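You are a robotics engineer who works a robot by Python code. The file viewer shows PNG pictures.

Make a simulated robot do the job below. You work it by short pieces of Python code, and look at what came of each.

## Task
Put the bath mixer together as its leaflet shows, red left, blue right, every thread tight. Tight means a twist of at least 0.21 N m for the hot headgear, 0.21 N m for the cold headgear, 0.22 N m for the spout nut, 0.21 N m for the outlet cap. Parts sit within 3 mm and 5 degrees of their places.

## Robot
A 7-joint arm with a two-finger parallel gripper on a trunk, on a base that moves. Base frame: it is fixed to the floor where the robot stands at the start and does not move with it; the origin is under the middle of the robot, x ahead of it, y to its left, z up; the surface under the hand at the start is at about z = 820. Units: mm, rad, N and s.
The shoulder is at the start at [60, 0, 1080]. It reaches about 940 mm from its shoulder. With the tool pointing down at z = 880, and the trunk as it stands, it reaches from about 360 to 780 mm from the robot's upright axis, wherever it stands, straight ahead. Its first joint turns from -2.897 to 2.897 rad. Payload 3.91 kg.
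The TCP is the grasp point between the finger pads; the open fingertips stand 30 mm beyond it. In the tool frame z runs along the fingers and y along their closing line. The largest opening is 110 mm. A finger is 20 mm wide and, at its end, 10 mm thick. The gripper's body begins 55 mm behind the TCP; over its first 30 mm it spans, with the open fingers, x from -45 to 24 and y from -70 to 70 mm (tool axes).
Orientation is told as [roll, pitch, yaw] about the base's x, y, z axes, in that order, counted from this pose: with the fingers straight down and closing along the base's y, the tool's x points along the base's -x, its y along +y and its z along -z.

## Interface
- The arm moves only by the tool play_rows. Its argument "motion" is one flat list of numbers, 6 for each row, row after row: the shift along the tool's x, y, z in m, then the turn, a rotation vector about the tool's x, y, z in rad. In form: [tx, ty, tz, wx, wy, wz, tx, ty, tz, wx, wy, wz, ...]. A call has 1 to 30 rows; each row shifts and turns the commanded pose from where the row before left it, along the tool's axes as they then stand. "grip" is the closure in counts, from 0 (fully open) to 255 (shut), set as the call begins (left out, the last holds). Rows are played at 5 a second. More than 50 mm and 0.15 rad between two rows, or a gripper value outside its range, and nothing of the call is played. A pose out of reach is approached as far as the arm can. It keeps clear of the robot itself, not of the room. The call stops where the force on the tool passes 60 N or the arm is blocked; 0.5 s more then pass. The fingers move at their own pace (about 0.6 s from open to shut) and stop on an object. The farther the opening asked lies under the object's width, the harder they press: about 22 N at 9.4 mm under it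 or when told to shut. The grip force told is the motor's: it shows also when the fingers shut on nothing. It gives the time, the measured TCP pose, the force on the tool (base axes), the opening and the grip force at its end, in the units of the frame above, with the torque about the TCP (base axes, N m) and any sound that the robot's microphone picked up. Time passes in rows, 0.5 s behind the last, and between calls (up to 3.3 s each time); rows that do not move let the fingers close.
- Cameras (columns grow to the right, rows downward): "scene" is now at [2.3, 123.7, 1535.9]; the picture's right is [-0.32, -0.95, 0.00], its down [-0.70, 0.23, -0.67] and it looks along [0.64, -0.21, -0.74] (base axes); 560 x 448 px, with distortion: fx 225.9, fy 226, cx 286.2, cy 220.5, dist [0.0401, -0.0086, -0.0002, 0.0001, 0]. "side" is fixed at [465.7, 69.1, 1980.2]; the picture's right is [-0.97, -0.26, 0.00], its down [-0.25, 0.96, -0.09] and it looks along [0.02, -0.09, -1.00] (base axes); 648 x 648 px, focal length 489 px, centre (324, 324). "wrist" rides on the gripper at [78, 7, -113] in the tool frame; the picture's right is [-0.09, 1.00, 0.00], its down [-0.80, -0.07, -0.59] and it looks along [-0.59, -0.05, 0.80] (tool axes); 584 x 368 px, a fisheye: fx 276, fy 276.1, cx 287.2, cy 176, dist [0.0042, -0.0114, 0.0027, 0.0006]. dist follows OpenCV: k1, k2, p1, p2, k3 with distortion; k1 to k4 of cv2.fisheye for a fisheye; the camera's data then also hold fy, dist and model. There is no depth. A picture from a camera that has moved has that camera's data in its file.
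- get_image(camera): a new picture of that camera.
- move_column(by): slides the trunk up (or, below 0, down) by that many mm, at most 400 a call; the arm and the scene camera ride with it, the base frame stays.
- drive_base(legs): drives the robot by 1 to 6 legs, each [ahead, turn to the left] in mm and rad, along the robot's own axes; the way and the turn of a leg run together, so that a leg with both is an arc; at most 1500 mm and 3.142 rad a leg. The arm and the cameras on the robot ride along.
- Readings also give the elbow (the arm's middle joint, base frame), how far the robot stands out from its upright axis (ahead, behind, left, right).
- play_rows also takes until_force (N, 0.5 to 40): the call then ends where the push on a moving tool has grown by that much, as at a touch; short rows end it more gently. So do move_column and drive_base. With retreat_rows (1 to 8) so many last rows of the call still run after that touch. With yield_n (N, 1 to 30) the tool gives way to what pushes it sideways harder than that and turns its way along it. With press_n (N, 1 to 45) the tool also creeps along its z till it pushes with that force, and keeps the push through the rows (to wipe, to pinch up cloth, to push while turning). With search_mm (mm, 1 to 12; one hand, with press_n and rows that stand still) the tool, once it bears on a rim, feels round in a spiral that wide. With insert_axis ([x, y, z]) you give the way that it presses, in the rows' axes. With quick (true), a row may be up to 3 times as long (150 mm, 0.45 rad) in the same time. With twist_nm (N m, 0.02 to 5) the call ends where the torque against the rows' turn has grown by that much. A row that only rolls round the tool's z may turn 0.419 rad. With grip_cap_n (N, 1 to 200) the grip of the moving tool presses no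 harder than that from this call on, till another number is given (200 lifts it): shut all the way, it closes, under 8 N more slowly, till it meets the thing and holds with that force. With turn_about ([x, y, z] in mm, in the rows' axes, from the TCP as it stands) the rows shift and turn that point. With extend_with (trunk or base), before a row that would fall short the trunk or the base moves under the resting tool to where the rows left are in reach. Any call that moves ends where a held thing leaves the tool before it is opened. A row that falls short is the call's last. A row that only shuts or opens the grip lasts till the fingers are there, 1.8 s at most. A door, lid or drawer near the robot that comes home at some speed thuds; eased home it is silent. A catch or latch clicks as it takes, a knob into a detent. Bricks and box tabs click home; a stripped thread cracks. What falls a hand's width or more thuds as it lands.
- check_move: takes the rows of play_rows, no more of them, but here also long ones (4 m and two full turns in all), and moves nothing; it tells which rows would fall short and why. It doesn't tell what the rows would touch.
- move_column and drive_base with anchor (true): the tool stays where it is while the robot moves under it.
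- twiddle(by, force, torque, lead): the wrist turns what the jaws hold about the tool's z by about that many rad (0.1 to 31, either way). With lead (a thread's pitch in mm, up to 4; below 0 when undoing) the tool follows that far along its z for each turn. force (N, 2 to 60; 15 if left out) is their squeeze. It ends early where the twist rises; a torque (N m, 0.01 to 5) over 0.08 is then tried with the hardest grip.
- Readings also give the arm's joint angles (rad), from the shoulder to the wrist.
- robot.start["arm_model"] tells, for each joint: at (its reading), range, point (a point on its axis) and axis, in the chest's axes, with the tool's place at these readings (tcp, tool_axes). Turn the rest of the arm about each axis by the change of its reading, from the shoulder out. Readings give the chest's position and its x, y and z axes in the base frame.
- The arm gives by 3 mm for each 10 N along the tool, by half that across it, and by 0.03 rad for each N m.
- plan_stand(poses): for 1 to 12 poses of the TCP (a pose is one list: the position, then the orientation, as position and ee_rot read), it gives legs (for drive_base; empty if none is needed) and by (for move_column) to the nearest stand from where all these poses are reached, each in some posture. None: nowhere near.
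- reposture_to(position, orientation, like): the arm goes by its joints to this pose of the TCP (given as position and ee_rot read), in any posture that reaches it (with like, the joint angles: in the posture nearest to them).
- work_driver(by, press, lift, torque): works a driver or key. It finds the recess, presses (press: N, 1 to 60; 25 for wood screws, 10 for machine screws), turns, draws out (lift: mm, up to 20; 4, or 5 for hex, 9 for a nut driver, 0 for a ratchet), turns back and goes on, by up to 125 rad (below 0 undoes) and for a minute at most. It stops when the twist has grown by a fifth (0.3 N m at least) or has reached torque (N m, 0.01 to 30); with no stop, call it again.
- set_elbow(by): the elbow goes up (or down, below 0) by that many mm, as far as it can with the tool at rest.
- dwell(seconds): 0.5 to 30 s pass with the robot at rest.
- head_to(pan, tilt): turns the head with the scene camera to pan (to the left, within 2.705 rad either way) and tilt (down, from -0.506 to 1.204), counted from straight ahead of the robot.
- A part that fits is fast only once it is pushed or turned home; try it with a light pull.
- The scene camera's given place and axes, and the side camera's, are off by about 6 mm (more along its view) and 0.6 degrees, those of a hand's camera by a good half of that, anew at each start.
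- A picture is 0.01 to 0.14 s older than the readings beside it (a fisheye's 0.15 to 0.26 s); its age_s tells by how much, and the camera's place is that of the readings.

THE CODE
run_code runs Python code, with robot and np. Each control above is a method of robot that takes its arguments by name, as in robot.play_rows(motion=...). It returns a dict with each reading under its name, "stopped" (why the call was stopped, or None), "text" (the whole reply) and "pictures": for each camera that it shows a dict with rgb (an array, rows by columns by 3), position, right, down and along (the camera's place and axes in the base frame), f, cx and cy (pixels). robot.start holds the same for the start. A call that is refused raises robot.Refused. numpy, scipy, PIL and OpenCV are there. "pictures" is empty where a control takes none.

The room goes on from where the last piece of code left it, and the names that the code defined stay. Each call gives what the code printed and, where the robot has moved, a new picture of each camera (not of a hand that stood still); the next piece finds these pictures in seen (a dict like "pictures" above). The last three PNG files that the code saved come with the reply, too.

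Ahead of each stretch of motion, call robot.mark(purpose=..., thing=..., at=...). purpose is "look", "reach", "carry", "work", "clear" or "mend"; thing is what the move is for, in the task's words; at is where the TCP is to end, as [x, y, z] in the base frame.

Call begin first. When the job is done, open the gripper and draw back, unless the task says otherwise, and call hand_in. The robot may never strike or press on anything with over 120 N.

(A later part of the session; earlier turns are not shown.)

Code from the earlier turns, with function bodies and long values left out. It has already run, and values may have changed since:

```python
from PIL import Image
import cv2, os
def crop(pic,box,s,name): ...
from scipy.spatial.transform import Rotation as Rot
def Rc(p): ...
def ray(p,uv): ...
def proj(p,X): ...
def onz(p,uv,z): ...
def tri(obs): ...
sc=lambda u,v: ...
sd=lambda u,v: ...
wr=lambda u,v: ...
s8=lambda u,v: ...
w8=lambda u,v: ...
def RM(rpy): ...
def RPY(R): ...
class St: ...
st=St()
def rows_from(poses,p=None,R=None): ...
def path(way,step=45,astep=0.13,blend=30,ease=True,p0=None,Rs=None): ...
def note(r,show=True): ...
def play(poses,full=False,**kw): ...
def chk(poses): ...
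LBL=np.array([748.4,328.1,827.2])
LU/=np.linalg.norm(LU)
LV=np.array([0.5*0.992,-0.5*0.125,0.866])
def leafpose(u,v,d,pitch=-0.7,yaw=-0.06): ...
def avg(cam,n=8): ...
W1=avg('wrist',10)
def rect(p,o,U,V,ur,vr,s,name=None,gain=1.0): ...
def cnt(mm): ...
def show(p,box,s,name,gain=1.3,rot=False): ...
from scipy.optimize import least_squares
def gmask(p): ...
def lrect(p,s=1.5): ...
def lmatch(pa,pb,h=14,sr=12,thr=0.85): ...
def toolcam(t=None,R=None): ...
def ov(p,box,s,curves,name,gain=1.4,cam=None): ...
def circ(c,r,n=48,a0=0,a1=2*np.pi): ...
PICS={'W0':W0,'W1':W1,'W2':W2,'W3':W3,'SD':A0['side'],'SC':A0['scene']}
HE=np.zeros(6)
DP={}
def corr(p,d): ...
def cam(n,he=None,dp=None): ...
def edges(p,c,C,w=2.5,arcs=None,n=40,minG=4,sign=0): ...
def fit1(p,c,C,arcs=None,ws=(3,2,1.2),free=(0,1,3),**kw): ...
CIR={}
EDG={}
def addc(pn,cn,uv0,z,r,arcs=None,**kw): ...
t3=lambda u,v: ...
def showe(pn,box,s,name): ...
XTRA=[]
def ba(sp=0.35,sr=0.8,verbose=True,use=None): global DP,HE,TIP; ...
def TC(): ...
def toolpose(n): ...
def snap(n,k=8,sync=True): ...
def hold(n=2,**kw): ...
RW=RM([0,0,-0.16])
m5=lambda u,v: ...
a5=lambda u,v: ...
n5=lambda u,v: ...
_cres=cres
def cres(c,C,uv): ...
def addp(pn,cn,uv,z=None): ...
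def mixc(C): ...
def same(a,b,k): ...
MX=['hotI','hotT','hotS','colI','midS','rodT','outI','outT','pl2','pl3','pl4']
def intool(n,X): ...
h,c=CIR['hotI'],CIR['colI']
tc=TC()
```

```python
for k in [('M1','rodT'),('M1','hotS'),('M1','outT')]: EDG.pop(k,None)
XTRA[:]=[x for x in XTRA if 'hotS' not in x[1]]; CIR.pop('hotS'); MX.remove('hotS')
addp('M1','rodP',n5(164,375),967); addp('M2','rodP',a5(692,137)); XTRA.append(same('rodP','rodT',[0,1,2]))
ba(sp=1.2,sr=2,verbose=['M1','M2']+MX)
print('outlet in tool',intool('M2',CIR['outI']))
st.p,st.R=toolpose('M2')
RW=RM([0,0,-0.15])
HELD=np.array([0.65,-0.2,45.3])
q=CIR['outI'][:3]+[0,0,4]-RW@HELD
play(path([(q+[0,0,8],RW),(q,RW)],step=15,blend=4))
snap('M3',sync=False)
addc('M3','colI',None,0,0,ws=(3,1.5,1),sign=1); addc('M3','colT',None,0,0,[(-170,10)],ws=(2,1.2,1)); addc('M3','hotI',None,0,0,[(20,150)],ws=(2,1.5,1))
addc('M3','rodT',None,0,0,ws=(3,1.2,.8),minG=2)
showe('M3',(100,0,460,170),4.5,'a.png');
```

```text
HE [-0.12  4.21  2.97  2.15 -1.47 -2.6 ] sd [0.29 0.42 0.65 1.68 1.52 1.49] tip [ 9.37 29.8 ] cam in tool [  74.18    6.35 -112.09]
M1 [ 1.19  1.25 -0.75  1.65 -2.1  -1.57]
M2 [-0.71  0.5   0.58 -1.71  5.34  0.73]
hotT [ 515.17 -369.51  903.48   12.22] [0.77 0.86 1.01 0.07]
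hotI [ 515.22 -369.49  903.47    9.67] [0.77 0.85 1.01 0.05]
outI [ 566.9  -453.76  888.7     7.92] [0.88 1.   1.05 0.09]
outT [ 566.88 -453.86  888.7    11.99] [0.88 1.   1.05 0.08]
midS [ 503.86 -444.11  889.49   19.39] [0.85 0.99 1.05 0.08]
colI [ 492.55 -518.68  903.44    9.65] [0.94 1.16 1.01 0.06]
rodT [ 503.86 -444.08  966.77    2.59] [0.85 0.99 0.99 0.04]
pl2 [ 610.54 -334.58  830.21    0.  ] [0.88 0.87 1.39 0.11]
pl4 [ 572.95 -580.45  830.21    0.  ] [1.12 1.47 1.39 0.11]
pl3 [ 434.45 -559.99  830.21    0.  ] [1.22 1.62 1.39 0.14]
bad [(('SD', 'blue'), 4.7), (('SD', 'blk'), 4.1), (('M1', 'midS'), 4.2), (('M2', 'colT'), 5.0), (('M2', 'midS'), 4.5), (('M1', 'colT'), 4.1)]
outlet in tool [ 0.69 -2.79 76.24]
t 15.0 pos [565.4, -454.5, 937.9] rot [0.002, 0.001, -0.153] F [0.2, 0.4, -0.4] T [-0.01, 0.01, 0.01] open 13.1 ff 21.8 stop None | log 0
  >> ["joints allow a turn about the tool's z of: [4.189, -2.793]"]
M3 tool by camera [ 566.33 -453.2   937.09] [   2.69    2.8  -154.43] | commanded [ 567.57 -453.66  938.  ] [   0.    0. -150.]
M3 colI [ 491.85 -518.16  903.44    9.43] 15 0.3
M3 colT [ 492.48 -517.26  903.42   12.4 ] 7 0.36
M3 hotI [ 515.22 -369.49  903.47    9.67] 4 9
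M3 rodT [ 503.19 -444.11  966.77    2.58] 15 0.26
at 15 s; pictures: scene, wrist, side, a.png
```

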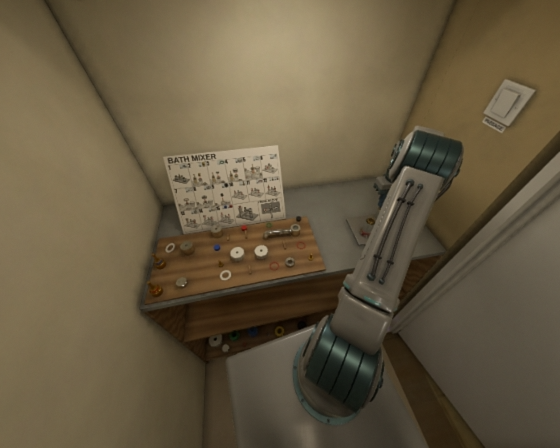

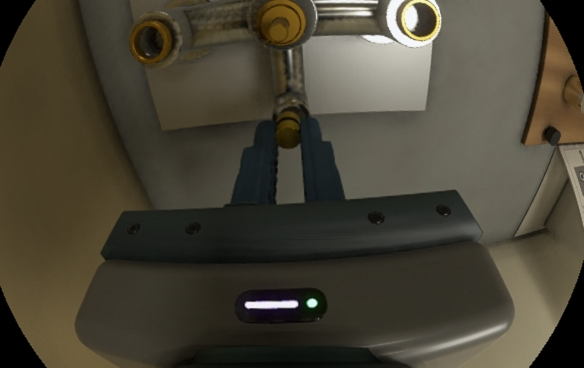

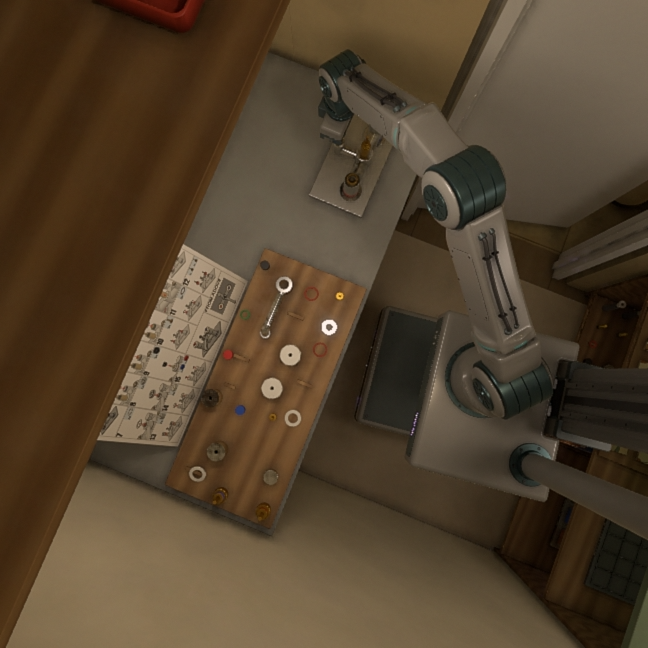

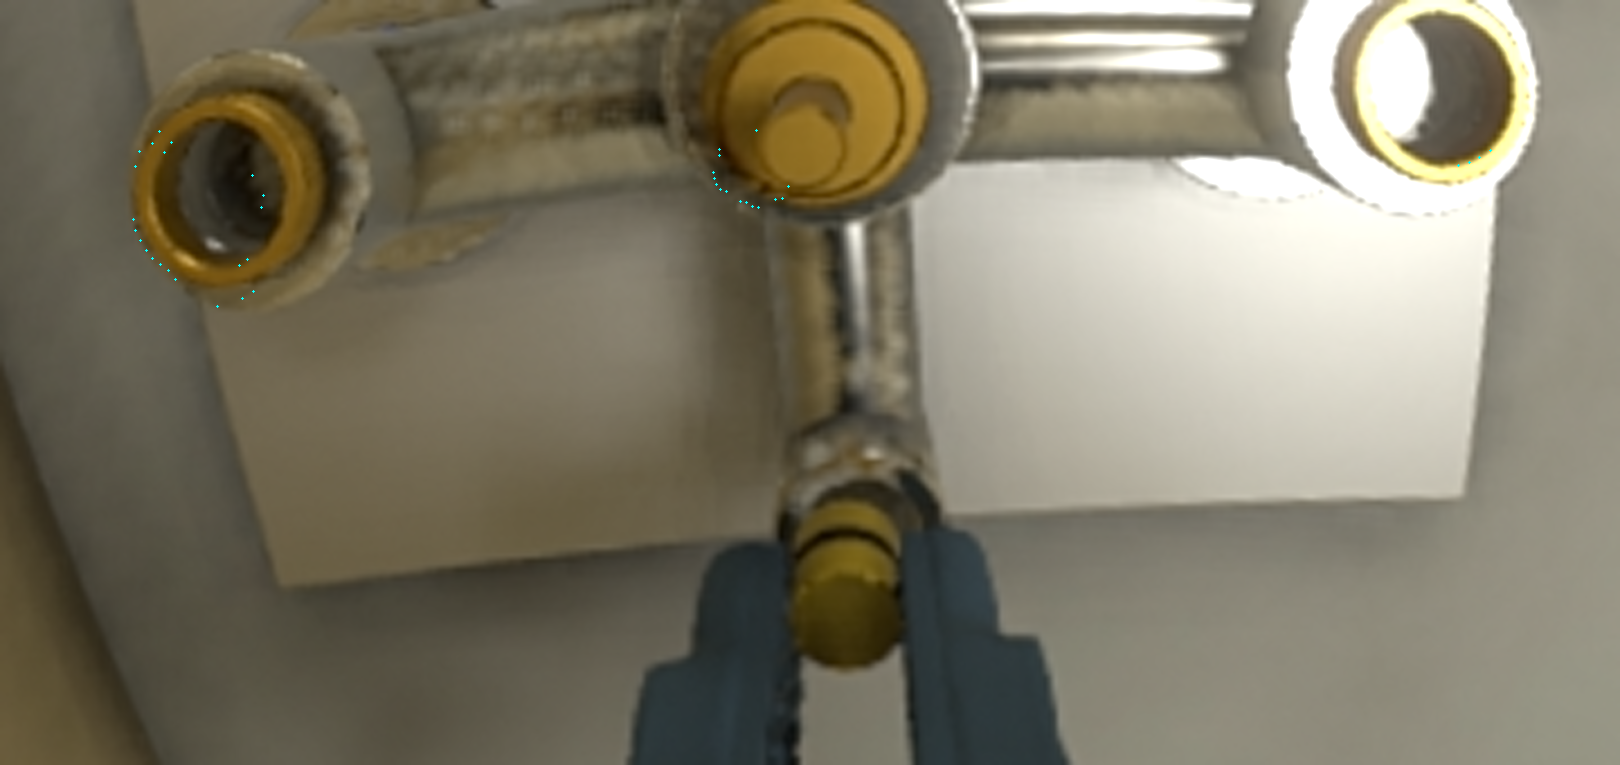

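```python
r=robot.get_image(camera='wrist'); print(r['text']); p=r['pictures']['wrist']; print({k:v for k,v in p.items() if k!='rgb'})
print({k:v for k,v in PICS['M3'].items() if k not in('rgb','f32')})
q=avg('wrist',8)
print(cv2.phaseCorrelate(q['f32'][0:110,100:460].mean(2),PICS['M3']['f32'][0:110,100:460].mean(2)))
for k in list(EDG):
    if k[0]=='M3': del EDG[k]
b45=lambda u,v:(100+(u+.5)/4.5-.5,(v+.5)/4.5-.5)
addc('M3','colI',b45(218,189),903.45,9.65,ws=(1.5,1),sign=1); addc('M3','colT',b45(218,189),903.45,12.2,[(-170,10)],ws=(1.2,1)); addc('M3','hotI',b45(1441,88),903.45,9.65,[(-20,170)],ws=(1.5,1))
addc('M3','rodT',b45(802,145),966.8,2.6,ws=(1.2,.8),minG=2); addp('M3','pl2',b45(1465,497)); addp('M3','pl4',b45(279,587))
addc('M3','blk',(552.5,136),842.2,11.1,[(-20,150)],ws=(2,1))
showe('M3',(100,0,584,170),3.5,'a.png')
ba(sp=1.5,sr=2,verbose=['M1','M2','M3']+MX)
for n in('M1','M2','M3'): p,R=toolpose(n); print(n,p,RPY(R)*1000,PICS[n]['tcp'],intool(n,CIR['outI']))
```

```text
taken
{'position': array([ 489.3, -434.5, 1049.3]), 'right': array([0.24, 0.97, 0.  ]), 'down': array([ 0.78, -0.19,  0.59]), 'along': array([ 0.58, -0.14, -0.81]), 'f': 276.0, 'cx': 287.2, 'cy': 176.0, 'fy': 276.1, 'dist': array([ 0.  , -0.01,  0.  ,  0.  ]), 'model': 'fisheye', 'age_s': 0.219}
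{'position': array([ 489.3, -434.5, 1049.3]), 'right': array([0.24, 0.97, 0.  ]), 'down': array([ 0.78, -0.19,  0.59]), 'along': array([ 0.58, -0.14, -0.81]), 'f': 276.0, 'cx': 287.2, 'cy': 176.0, 'fy': 276.1, 'dist': array([ 0.  , -0.01,  0.  ,  0.  ]), 'model': 'fisheye', 'age_s': 0.219, 'tcp': array([ 565.4, -454.5,  937.9]), 'R': array([[-0.99,  0.15, -0.  ],
       [ 0.15,  0.99,  0.  ],
       [ 0.  ,  0.  , -1.  ]]), 'opening': 13.1}
((0.002419377229159636, -0.003182367512096107), 0.9969069620415016)
M3 colI [ 490.78 -514.36  903.45    9.6 ] 37 0.26
M3 colT [ 490.15 -513.76  903.45   12.77] 12 0.2
M3 hotI [ 514.18 -367.13  903.45    9.85] 22 0.04
M3 rodT [ 502.62 -440.77  966.8     2.45] 35 0.19
M3 blk [ 664.07 -137.45  842.2    10.77] 5 0.03
HE [-0.15  4.03  3.01  1.17 -1.38 -2.33] sd [0.28 0.41 0.65 1.54 1.45 1.5 ] tip [ 9.37 29.83] cam in tool [  74.3     6.34 -111.95]
M1 [ 1.93  1.27 -0.67  4.04 -3.1  -1.17]
M2 [ 0.2   0.15  0.41 -0.49  3.96  1.47]
M3 [-2.08  1.49 -0.37 -4.19  2.15 -3.88]
hotT [ 514.98 -368.72  903.37   12.31] [0.78 0.88 1.03 0.07]
hotI [ 515.05 -368.71  903.36    9.71] [0.78 0.88 1.02 0.05]
outI [ 566.52 -452.99  888.56    7.91] [0.88 1.01 1.07 0.09]
outT [ 566.5  -453.07  888.55   11.98] [0.88 1.01 1.07 0.08]
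midS [ 503.52 -443.2   889.52   19.35] [0.85 1.   1.07 0.08]
colI [ 492.05 -517.64  903.34    9.67] [0.94 1.17 1.03 0.05]
rodT [ 503.52 -443.18  966.65    2.51] [0.85 1.   1.02 0.03]
pl2 [ 610.25 -334.11  829.37    0.  ] [0.87 0.87 1.3  0.1 ]
pl4 [ 572.54 -580.35  829.37    0.  ] [1.08 1.4  1.3  0.1 ]
pl3 [ 433.67 -559.81  829.37    0.  ] [1.21 1.55 1.3  0.14]
bad [(('SD', 'blue'), 4.7), (('SD', 'sh2'), 4.0), (('SD', 'blk'), 4.4), (('M1', 'hotT'), 4.1), (('M1', 'midS'), 4.4), (('M2', 'colT'), 5.4), (('M2', 'midS'), 4.7), (('M1', 'colT'), 4.2), (('M3', 'colT'), 7.9)]
M1 [ 601.   -307.96  976.75] [  -6.75   -3.37 -165.2 ] [ 601.9 -308.7  975.9] [  10.46 -148.13   89.16]
M2 [ 567.48 -450.59  964.79] [   3.99   -0.42 -150.35] [ 566.7 -452.6  965.5] [ 0.62 -2.82 76.23]
M3 [ 567.3  -455.31  938.58] [   1.75   -1.33 -150.04] [ 565.4 -454.5  937.9] [ 1.18  2.09 50.02]
at 15 s; pictures: a.png
```

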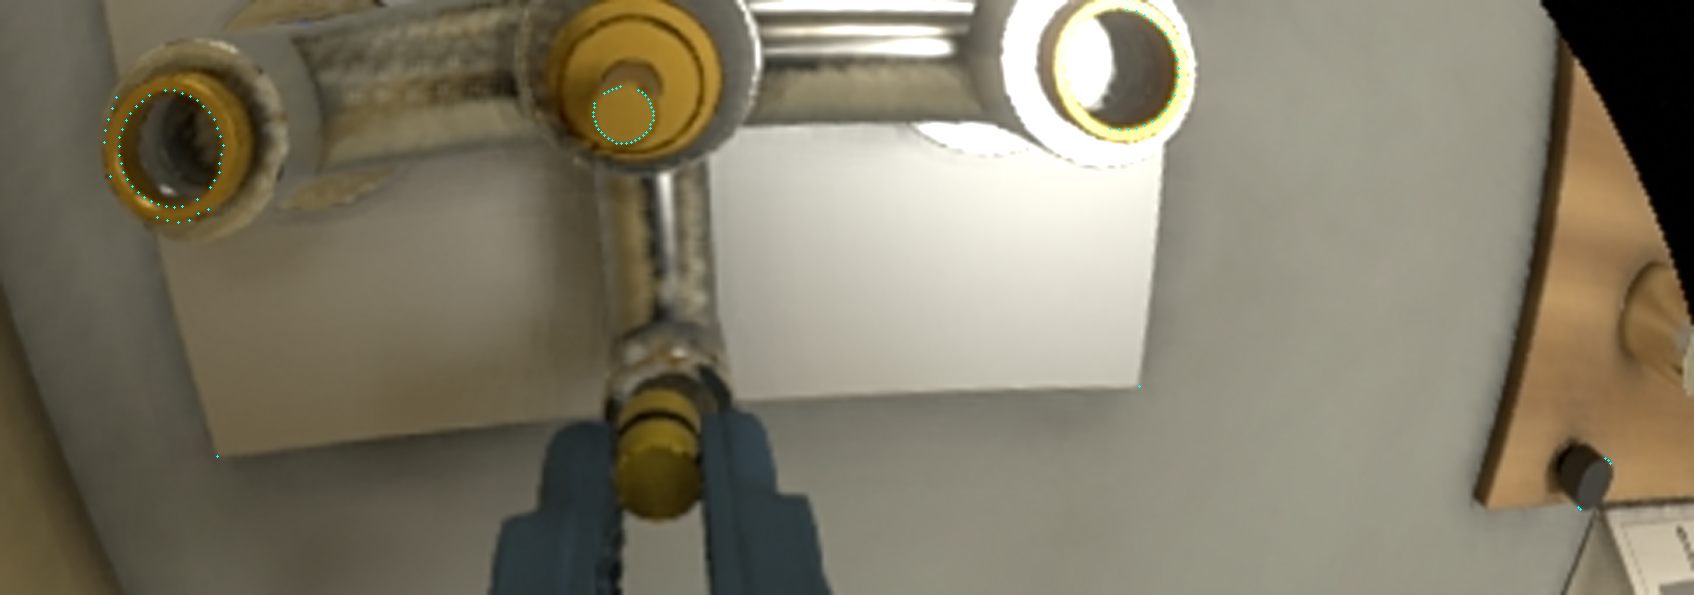

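```python
EDG.pop(('M3','colT')); EDG.pop(('M3','blk'))
def tmove(d,n=1,settle=1,**kw):
    q=st.p+st.R@np.array(d,float)
    return play([(st.p+(q-st.p)*(i+1)/n,st.R.copy()) for i in range(n)]+[(q,st.R.copy())]*settle,**kw)
def locate(n,sp=3,sr=3,quiet=False):
    """pose of picture n alone from its edges, the model held fixed"""
    E=[(b,uv) for (a,b),uv in EDG.items() if a==n and len(uv)>=5]
    def f(d):
        c=cam(n,HE,{n:d}); return np.concatenate([cres(c,CIR[b],uv)/(0.14*np.sqrt(len(uv)/2.5)) for b,uv in E]+[d[:3]/sp,d[3:]/sr])
    o=least_squares(f,DP.get(n,np.zeros(6)),loss='soft_l1',f_scale=1.5); DP[n]=o.x
    p,R=toolpose(n)
    if not quiet: print(n,'dp',o.x,'cost',round(o.cost,1),'tool',p,RPY(R)*1000,'cmd',st.p,RPY(st.R)*1000)
    return p,R
def assume(n,p,R):
    """start the picture's correction from a believed tool pose"""
    t=TC(); cp=p+R@t['position']; cR=R@Rc(t); P_=PICS[n]; Rp=Rc(P_); U,_,Vt=np.linalg.svd(Rp); Rp=U@Vt
    DP[n]=np.r_[Rp.T@(cp-P_['position']),Rot.from_matrix(Rp.T@cR).as_rotvec()*1000]-HE
def corner(n,cn,w=4):
    u=proj(cam(n),CIR[cn][:3])[0].astype(np.float32)
    g=PICS[n]['f32'].mean(2).astype(np.float32)
    v=cv2.cornerSubPix(g,u.reshape(1,1,2).copy(),(w,w),(-1,-1),(3,30,0.01))[0,0]; return v
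st.p,st.R=toolpose('M3'); st.p[2]=938.1
tmove([0.5,2.3,2.0],1,2)
snap('M4',sync=False); assume('M4',st.p,st.R)
addc('M4','colI',None,0,0,ws=(3,1.5,1),sign=1); addc('M4','hotI',None,0,0,[(-20,170)],ws=(2,1.5,1)); addc('M4','rodT',None,0,0,ws=(3,1.2,.8),minG=2)
for k in('pl2','pl4'): addp('M4',k,corner('M4',k)); print(corner('M3',k)-EDG['M3',k][0],corner('M2',k)-EDG['M2',k][0])
locate('M4'); print(intool('M4',CIR['outI']))
showe('M4',(100,0,460,170),4.5,'a.png');
```

```text
t 15.7 pos [566.2, -451.4, 935.4] rot [0.002, 0.001, -0.153] F [0.2, 0.6, -0.9] T [-0.02, 0.0, 0.02] open 13.1 ff 22.3 stop None | log 0
  >> ['mean force: [-0.17, 0.04, 0.04]', "joints allow a turn about the tool's z of: [4.189, -2.793]"]
M4 tool by camera [ 565.25 -452.51  935.52] [   2.6     3.64 -153.38] | commanded [ 567.15 -452.96  936.1 ] [   1.75   -1.33 -150.04]
M4 colI [ 492.91 -518.54  903.34    9.75] 39 0.24
M4 hotI [ 516.14 -368.19  903.36   10.07] 22 0.13
M4 rodT [ 504.33 -443.24  966.65    2.77] 25 0.11
[-0.75 -0.26] [-0.67 -0.36]
[0.37 0.1 ] [ 0.27 -0.1 ]
M4 dp [-0.35 -0.05  1.76 -1.91  1.18 -3.21] cost 40.5 tool [ 566.38 -453.01  934.21] [   1.48    1.82 -150.1 ] cmd [ 567.15 -452.96  936.1 ] [   1.75   -1.33 -150.04]
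[-0.22 -0.03 45.66]
at 16 s; pictures: scene, wrist, side, a.png
```

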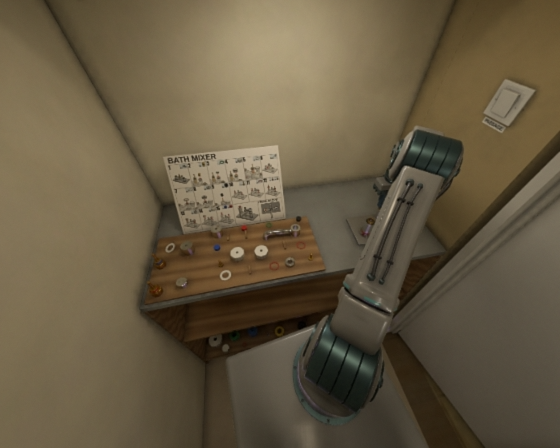

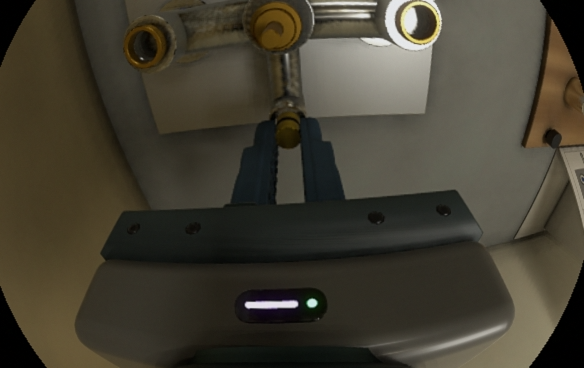

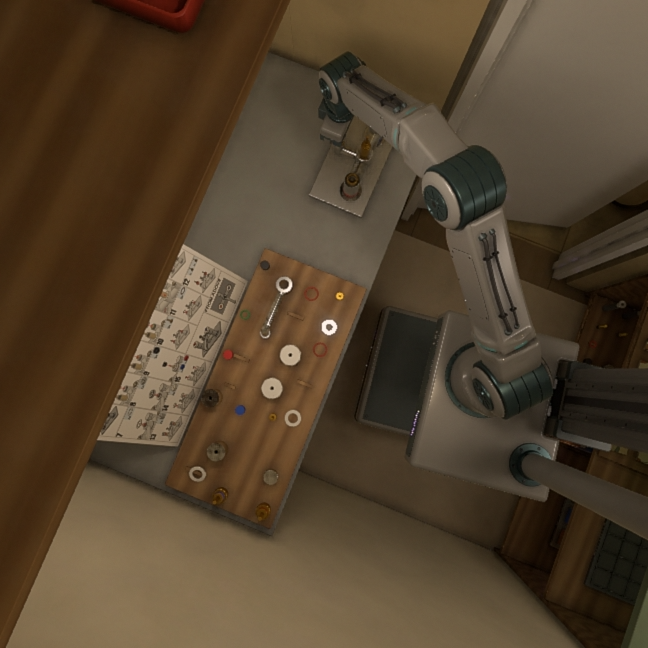

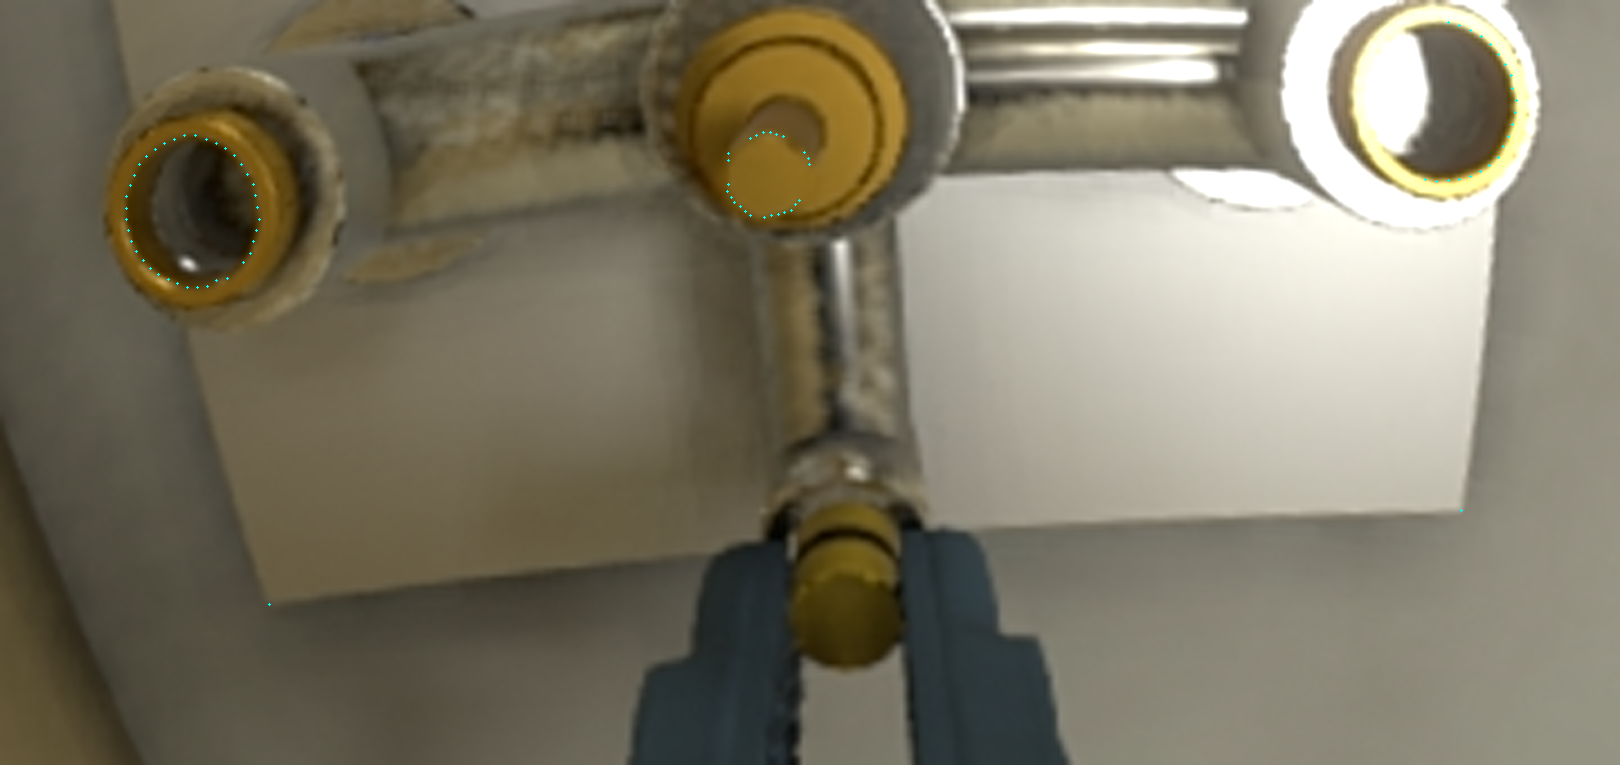

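```python
for n in('M2','M3'):
    for k in('pl2','pl4'): addp(n,k,corner(n,k))
for k in('pl2','pl4'): addp('M1',k,corner('M1',k))
addc('M4','blk',(554,139),842.2,11.1,[(-170,0)],ws=(2,1))
EDG.pop(('M2','colT')); EDG.pop(('M1','colT')); EDG.pop(('M1','hotT')); XTRA[:]=[x for x in XTRA if 'hotT' not in x[1] and 'colT' not in x[1]]; MX.remove('hotT')
ba(sp=2,sr=2,verbose=['M1','M2','M3','M4']+MX)
for n in('M1','M2','M3','M4'): p,R=toolpose(n); print(n,p,RPY(R)*1000,PICS[n]['tcp'],intool(n,CIR['outI']))
tc=TC()
for zz,arc in((24.5,[(120,240)]),(45.3,[(-50,50)])):
    print(fit1(PICS['M4'],tc,[1.3,0,zz,7.28],arc,ws=(1.5,1),free=(0,1),n=60)[::2])
Image.fromarray(np.hstack([ov(PICS[n],(260,85,320,155),11,[circ(CIR[k][:3],CIR[k][3]) for k in('outI','outT')],None,1.7,cam(n)) for n in('M3','M4')])).save('b.png')
```

```text
M4 blk [525.66 -54.18 842.2  172.84] 1 9
HE [-0.25  3.79  3.08 -0.06 -0.86 -1.88] sd [0.28 0.41 0.66 1.46 1.45 1.57] tip [ 9.37 29.89] cam in tool [  74.46    6.25 -111.75]
M1 [ 0.52  0.22 -0.15  1.73  1.35  1.14]
M2 [0.7  0.4  0.12 0.72 2.41 1.52]
M3 [-1.55  1.89 -0.75 -1.94  0.01 -3.59]
M4 [ 0.15  0.17  1.43 -1.03 -0.71 -2.5 ]
hotI [ 515.15 -368.42  903.59    9.7 ] [0.86 0.95 1.12 0.05]
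outI [ 566.57 -452.81  887.52    7.88] [0.96 1.08 1.18 0.09]
outT [ 566.56 -452.88  887.52   12.1 ] [0.96 1.08 1.18 0.09]
midS [ 503.55 -442.9   888.74   19.39] [0.93 1.08 1.17 0.09]
colI [ 491.89 -517.31  903.58    9.66] [1.02 1.24 1.12 0.04]
rodT [ 503.56 -442.89  965.7     2.62] [0.93 1.08 1.12 0.02]
pl2 [ 610.35 -334.19  827.91    0.  ] [0.95 0.92 1.36 0.09]
pl4 [ 572.98 -580.67  827.91    0.  ] [1.15 1.46 1.36 0.09]
pl3 [ 434.54 -558.89  827.91    0.  ] [1.27 1.61 1.37 0.14]
bad [(('SD', 'blue'), 4.6), (('SD', 'sh2'), 4.0), (('SD', 'blk'), 4.4), (('M1', 'midS'), 5.1), (('SD', 'hotI'), 4.1), (('M2', 'midS'), 4.7), (('M3', 'rodT'), 4.6), (('M4', 'rodT'), 5.5)]
M1 [ 600.55 -308.67  975.89] [  -2.03   -6.1  -164.39] [ 601.9 -308.7  975.9] [  10.47 -147.57   88.61]
M2 [ 567.45 -450.28  965.09] [   2.89    0.89 -151.31] [ 566.7 -452.6  965.5] [ 0.42 -2.85 77.56]
M3 [ 567.2  -455.04  938.95] [   0.4     1.05 -151.55] [ 565.4 -454.5  937.9] [ 0.91  2.09 51.44]
M4 [ 566.33 -452.74  934.55] [   0.46    2.79 -151.8 ] [ 566.2 -451.4  935.4] [-0.38 -0.05 47.03]
(array([ 0.76, -0.16, 24.5 ,  7.28]), 0.08891252780067165)
(array([ 0.53, -0.39, 45.3 ,  7.28]), 0.10685957326988217)
at 16 s; pictures: b.png
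```

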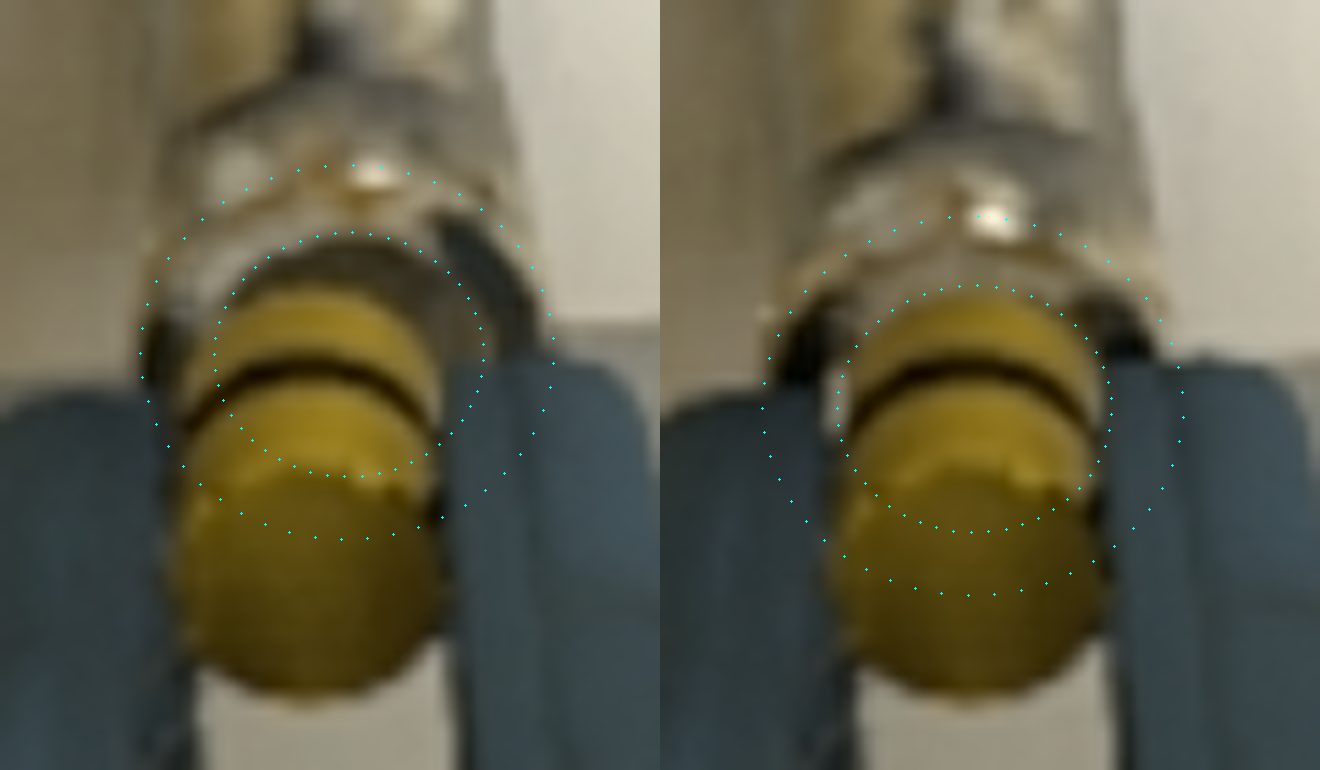

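```python
EDG.pop(('M4','blk'))
st.p,st.R=toolpose('M4'); st.off=st.p-st.mp
def tpath(ds):
    out=[]; q=st.p.copy()
    for d in ds: q=q+st.R@np.array(d,float); out.append((q.copy(),st.R.copy()))
    return out
play(tpath([[-1.1,0.15,0.3],[0,0,0.7]]+[[0,0,2.5]]*7),until_force=5)
snap('M5',sync=False); show(PICS['M5'],(240,80,340,165),9,'a.png',1.7);
```

```text
t 18.2 pos [567.9, -452.3, 921.3] rot [0.001, -0.002, -0.154] F [0.3, 0.7, 1.1] T [0.02, -0.03, 0.02] open 13.1 ff 21.8 stop stopped in row 9: the force on the tool changed by as much as was asked; the commanded pose now lies on the row's line, as far along as the tool got | log 0
  >> ["joints allow a turn about the tool's z of: [4.189, -2.793]", "stopped in row 9: the force on the tool changed by as much as was asked; the commanded pose now lies on the row's line, as far along as the tool got"]
M5 tool by camera [ 566.82 -452.27  921.21] [   0.53   -1.03 -154.  ] | commanded [ 567.9 -452.3  921.3] [   1.   -2. -154.]
at 18 s; pictures: scene, wrist, side, a.png
```

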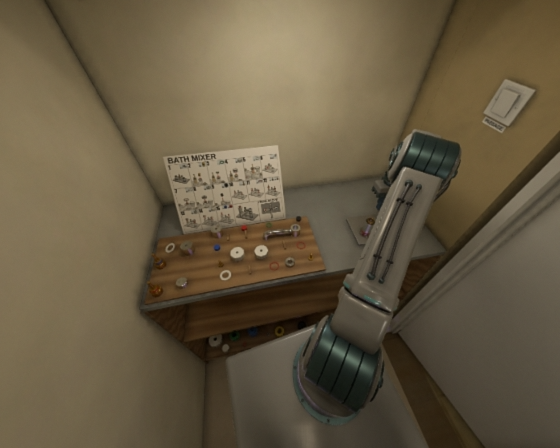

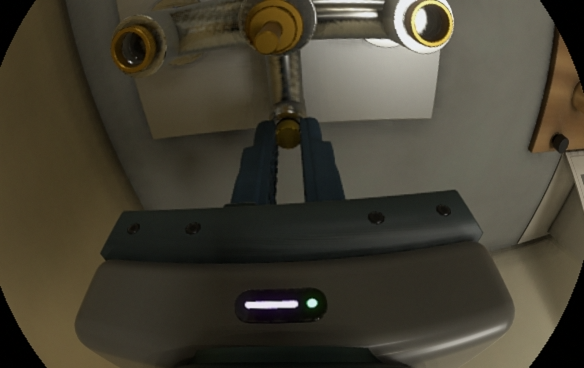

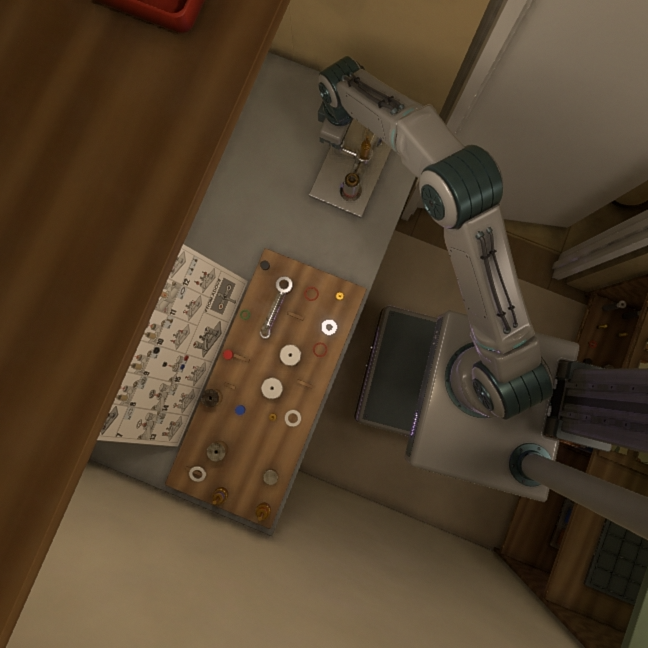

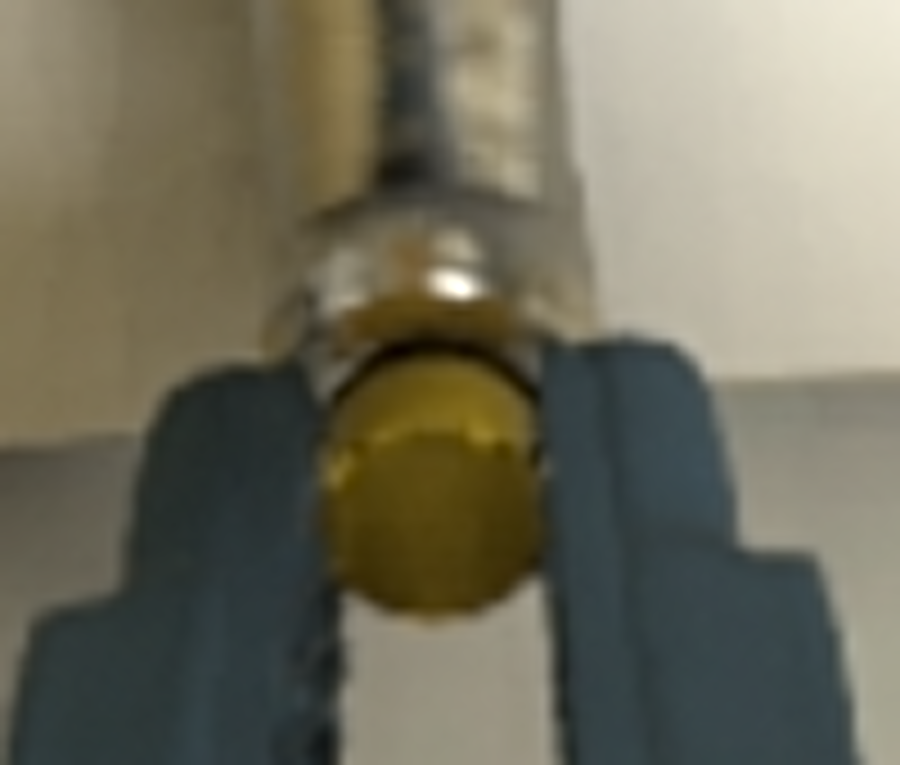

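```python
robot.mark(purpose='work',thing='yellow check valve',at=[567,-452,920])
play(tpath([[0,0,1.5],[0,0,1.5],[0,0,0.5],[0,0,0],[0,0,0],[0,0,0]]))
snap('M6',sync=False); show(PICS['M6'],(240,80,340,165),7,'a.png',1.7);
rect(W1,LBL,LU,LV,(75,275),(175,270),8,'b.png',1.2);
```

```text
t 19.4 pos [568.0, -452.4, 921.3] rot [0.0, 0.0, -0.16] F [1.8, 0.2, 7.9] T [0.01, -0.07, 0.02] open 13.1 ff 22.0 stop None | log 0
  >> ['mean force: [2.01, 0.16, 7.68]', "joints allow a turn about the tool's z of: [4.189, -2.793]"]
M6 tool by camera [ 566.7  -453.94  921.95] [  -1.94    1.21 -160.87] | commanded [ 567.91 -452.3   917.8 ] [   1.   -2. -154.]
at 19 s; pictures: scene, wrist, side, a.png, b.png
```

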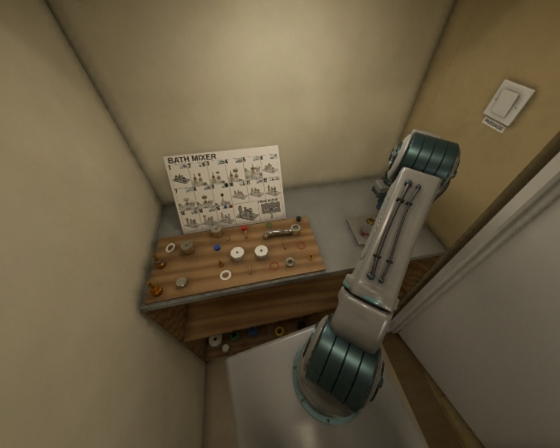

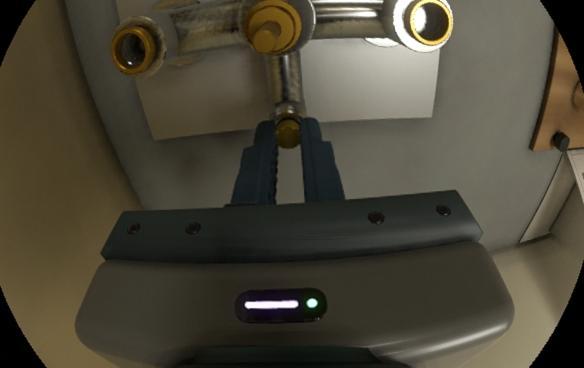

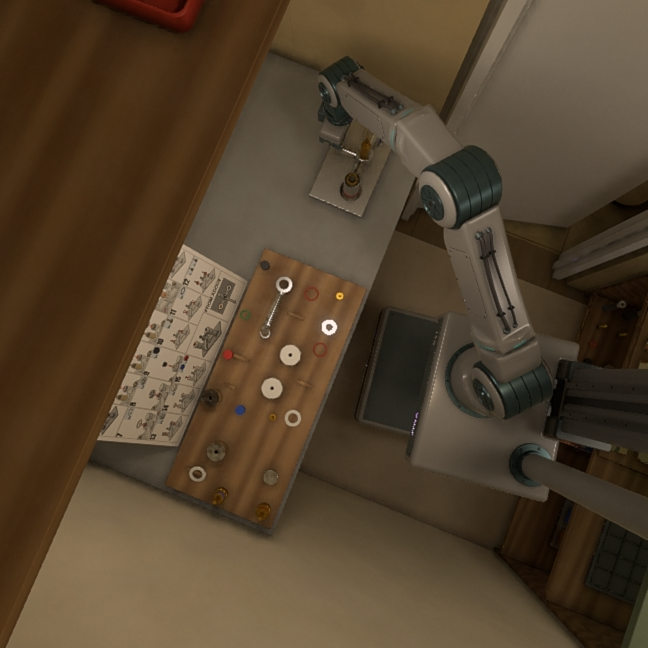

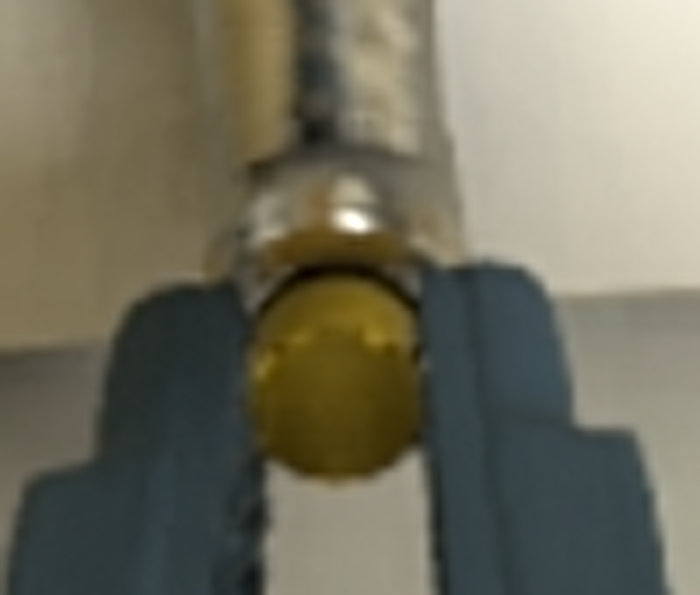

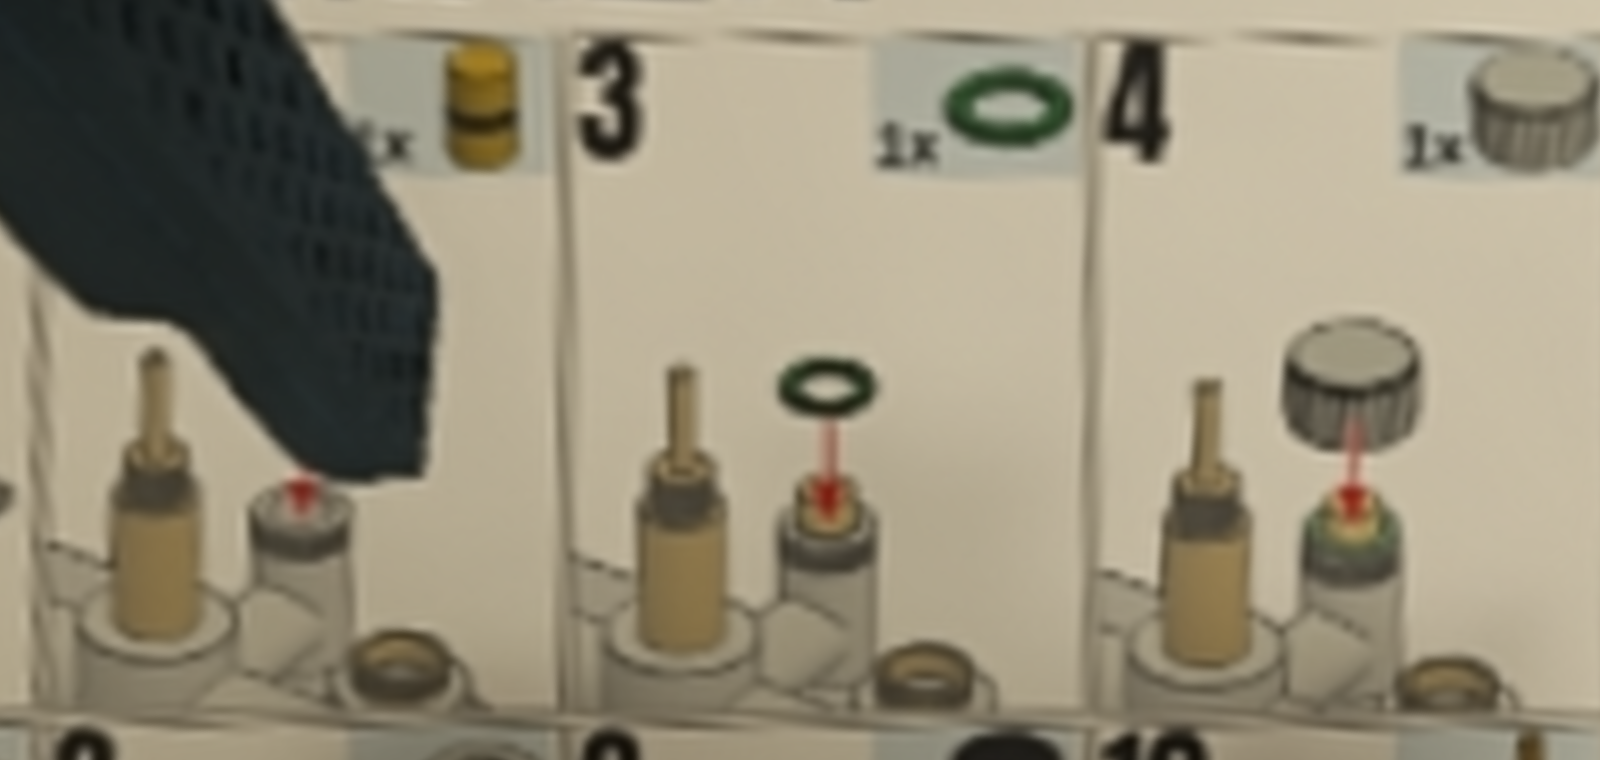

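```python
def settle(ps,n=2): return ps+[ps[-1]]*n
def go(way,n=2,**kw):
    pk={k:kw.pop(k) for k in('step','astep','blend','ease') if k in kw}
    return play(settle(path(way,**pk),n),**kw)
robot.mark(purpose='clear',thing='yellow check valve',at=[568,-452,960])
play(tpath([[0,0,-3],[0,0,-6],[0,0,-15]]),grip=cnt(36))
snap('M7',sync=False)
RV=RM([0,0,-0.13]); g=CIR['green']
robot.mark(purpose='reach',thing='green washer',at=[float(g[0]),float(g[1]),856.])
go([((580,-420,960),None),((g[0]-5,g[1]-25,925),RV),((g[0],g[1],867),RV)],blend=35)
snap('P1',sync=False); assume('P1',st.p,st.R)
addc('P1','green',None,0,0,[(-100,100)],ws=(3,1.5,1)); addc('P1','blk',None,0,0,[(-150,60)],ws=(3,2,1)); addc('P1','hub',None,0,0); addc('P1','sh2',None,0,0,[(-20,200)])
Image.fromarray(np.hstack([showe('P1',(235,85,345,170),8,None),show(PICS['M7'],(240,80,340,165),8,None,1.7)])).save('a.png')
```

```text
t 20.5 pos [566.1, -453.2, 942.5] rot [0.0, 0.0, -0.16] F [0.5, 0.5, 0.0] T [0.03, 0.06, -0.01] open 36.0 ff 0.1 stop None | log 0
  >> ["joints allow a turn about the tool's z of: [4.189, -2.793]"]
M7 tool by camera [ 566.14 -453.21  942.04] [   0.51    1.12 -161.38] | commanded [ 567.86 -452.31  941.8 ] [   1.   -2. -154.]
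t 23.5 pos [684.5, -15.5, 866.2] rot [-0.004, 0.007, -0.136] F [-0.2, -0.3, -0.1] T [-0.02, -0.01, -0.02] open 36.0 ff 0.1 stop None | log 0
  >> ['mean force: [0.26, -0.06, -0.36]', "joints allow a turn about the tool's z of: [3.665, -3.84]"]
P1 tool by camera [683.4  -14.04 865.36] [  -4.5     7.62 -136.49] | commanded [682.38 -12.1  867.  ] [   0.    0. -130.]
P1 green [683.73 -10.5  826.67  12.01] 23 0.25
P1 blk [ 667.19 -138.19  842.18   11.08] 22 0.06
P1 hub [ 607.04 -100.6   860.01   18.54] 32 0.09
P1 sh2 [702.2  186.76 860.09  21.7 ] 11 0.39
at 24 s; pictures: scene, wrist, side, a.png
```

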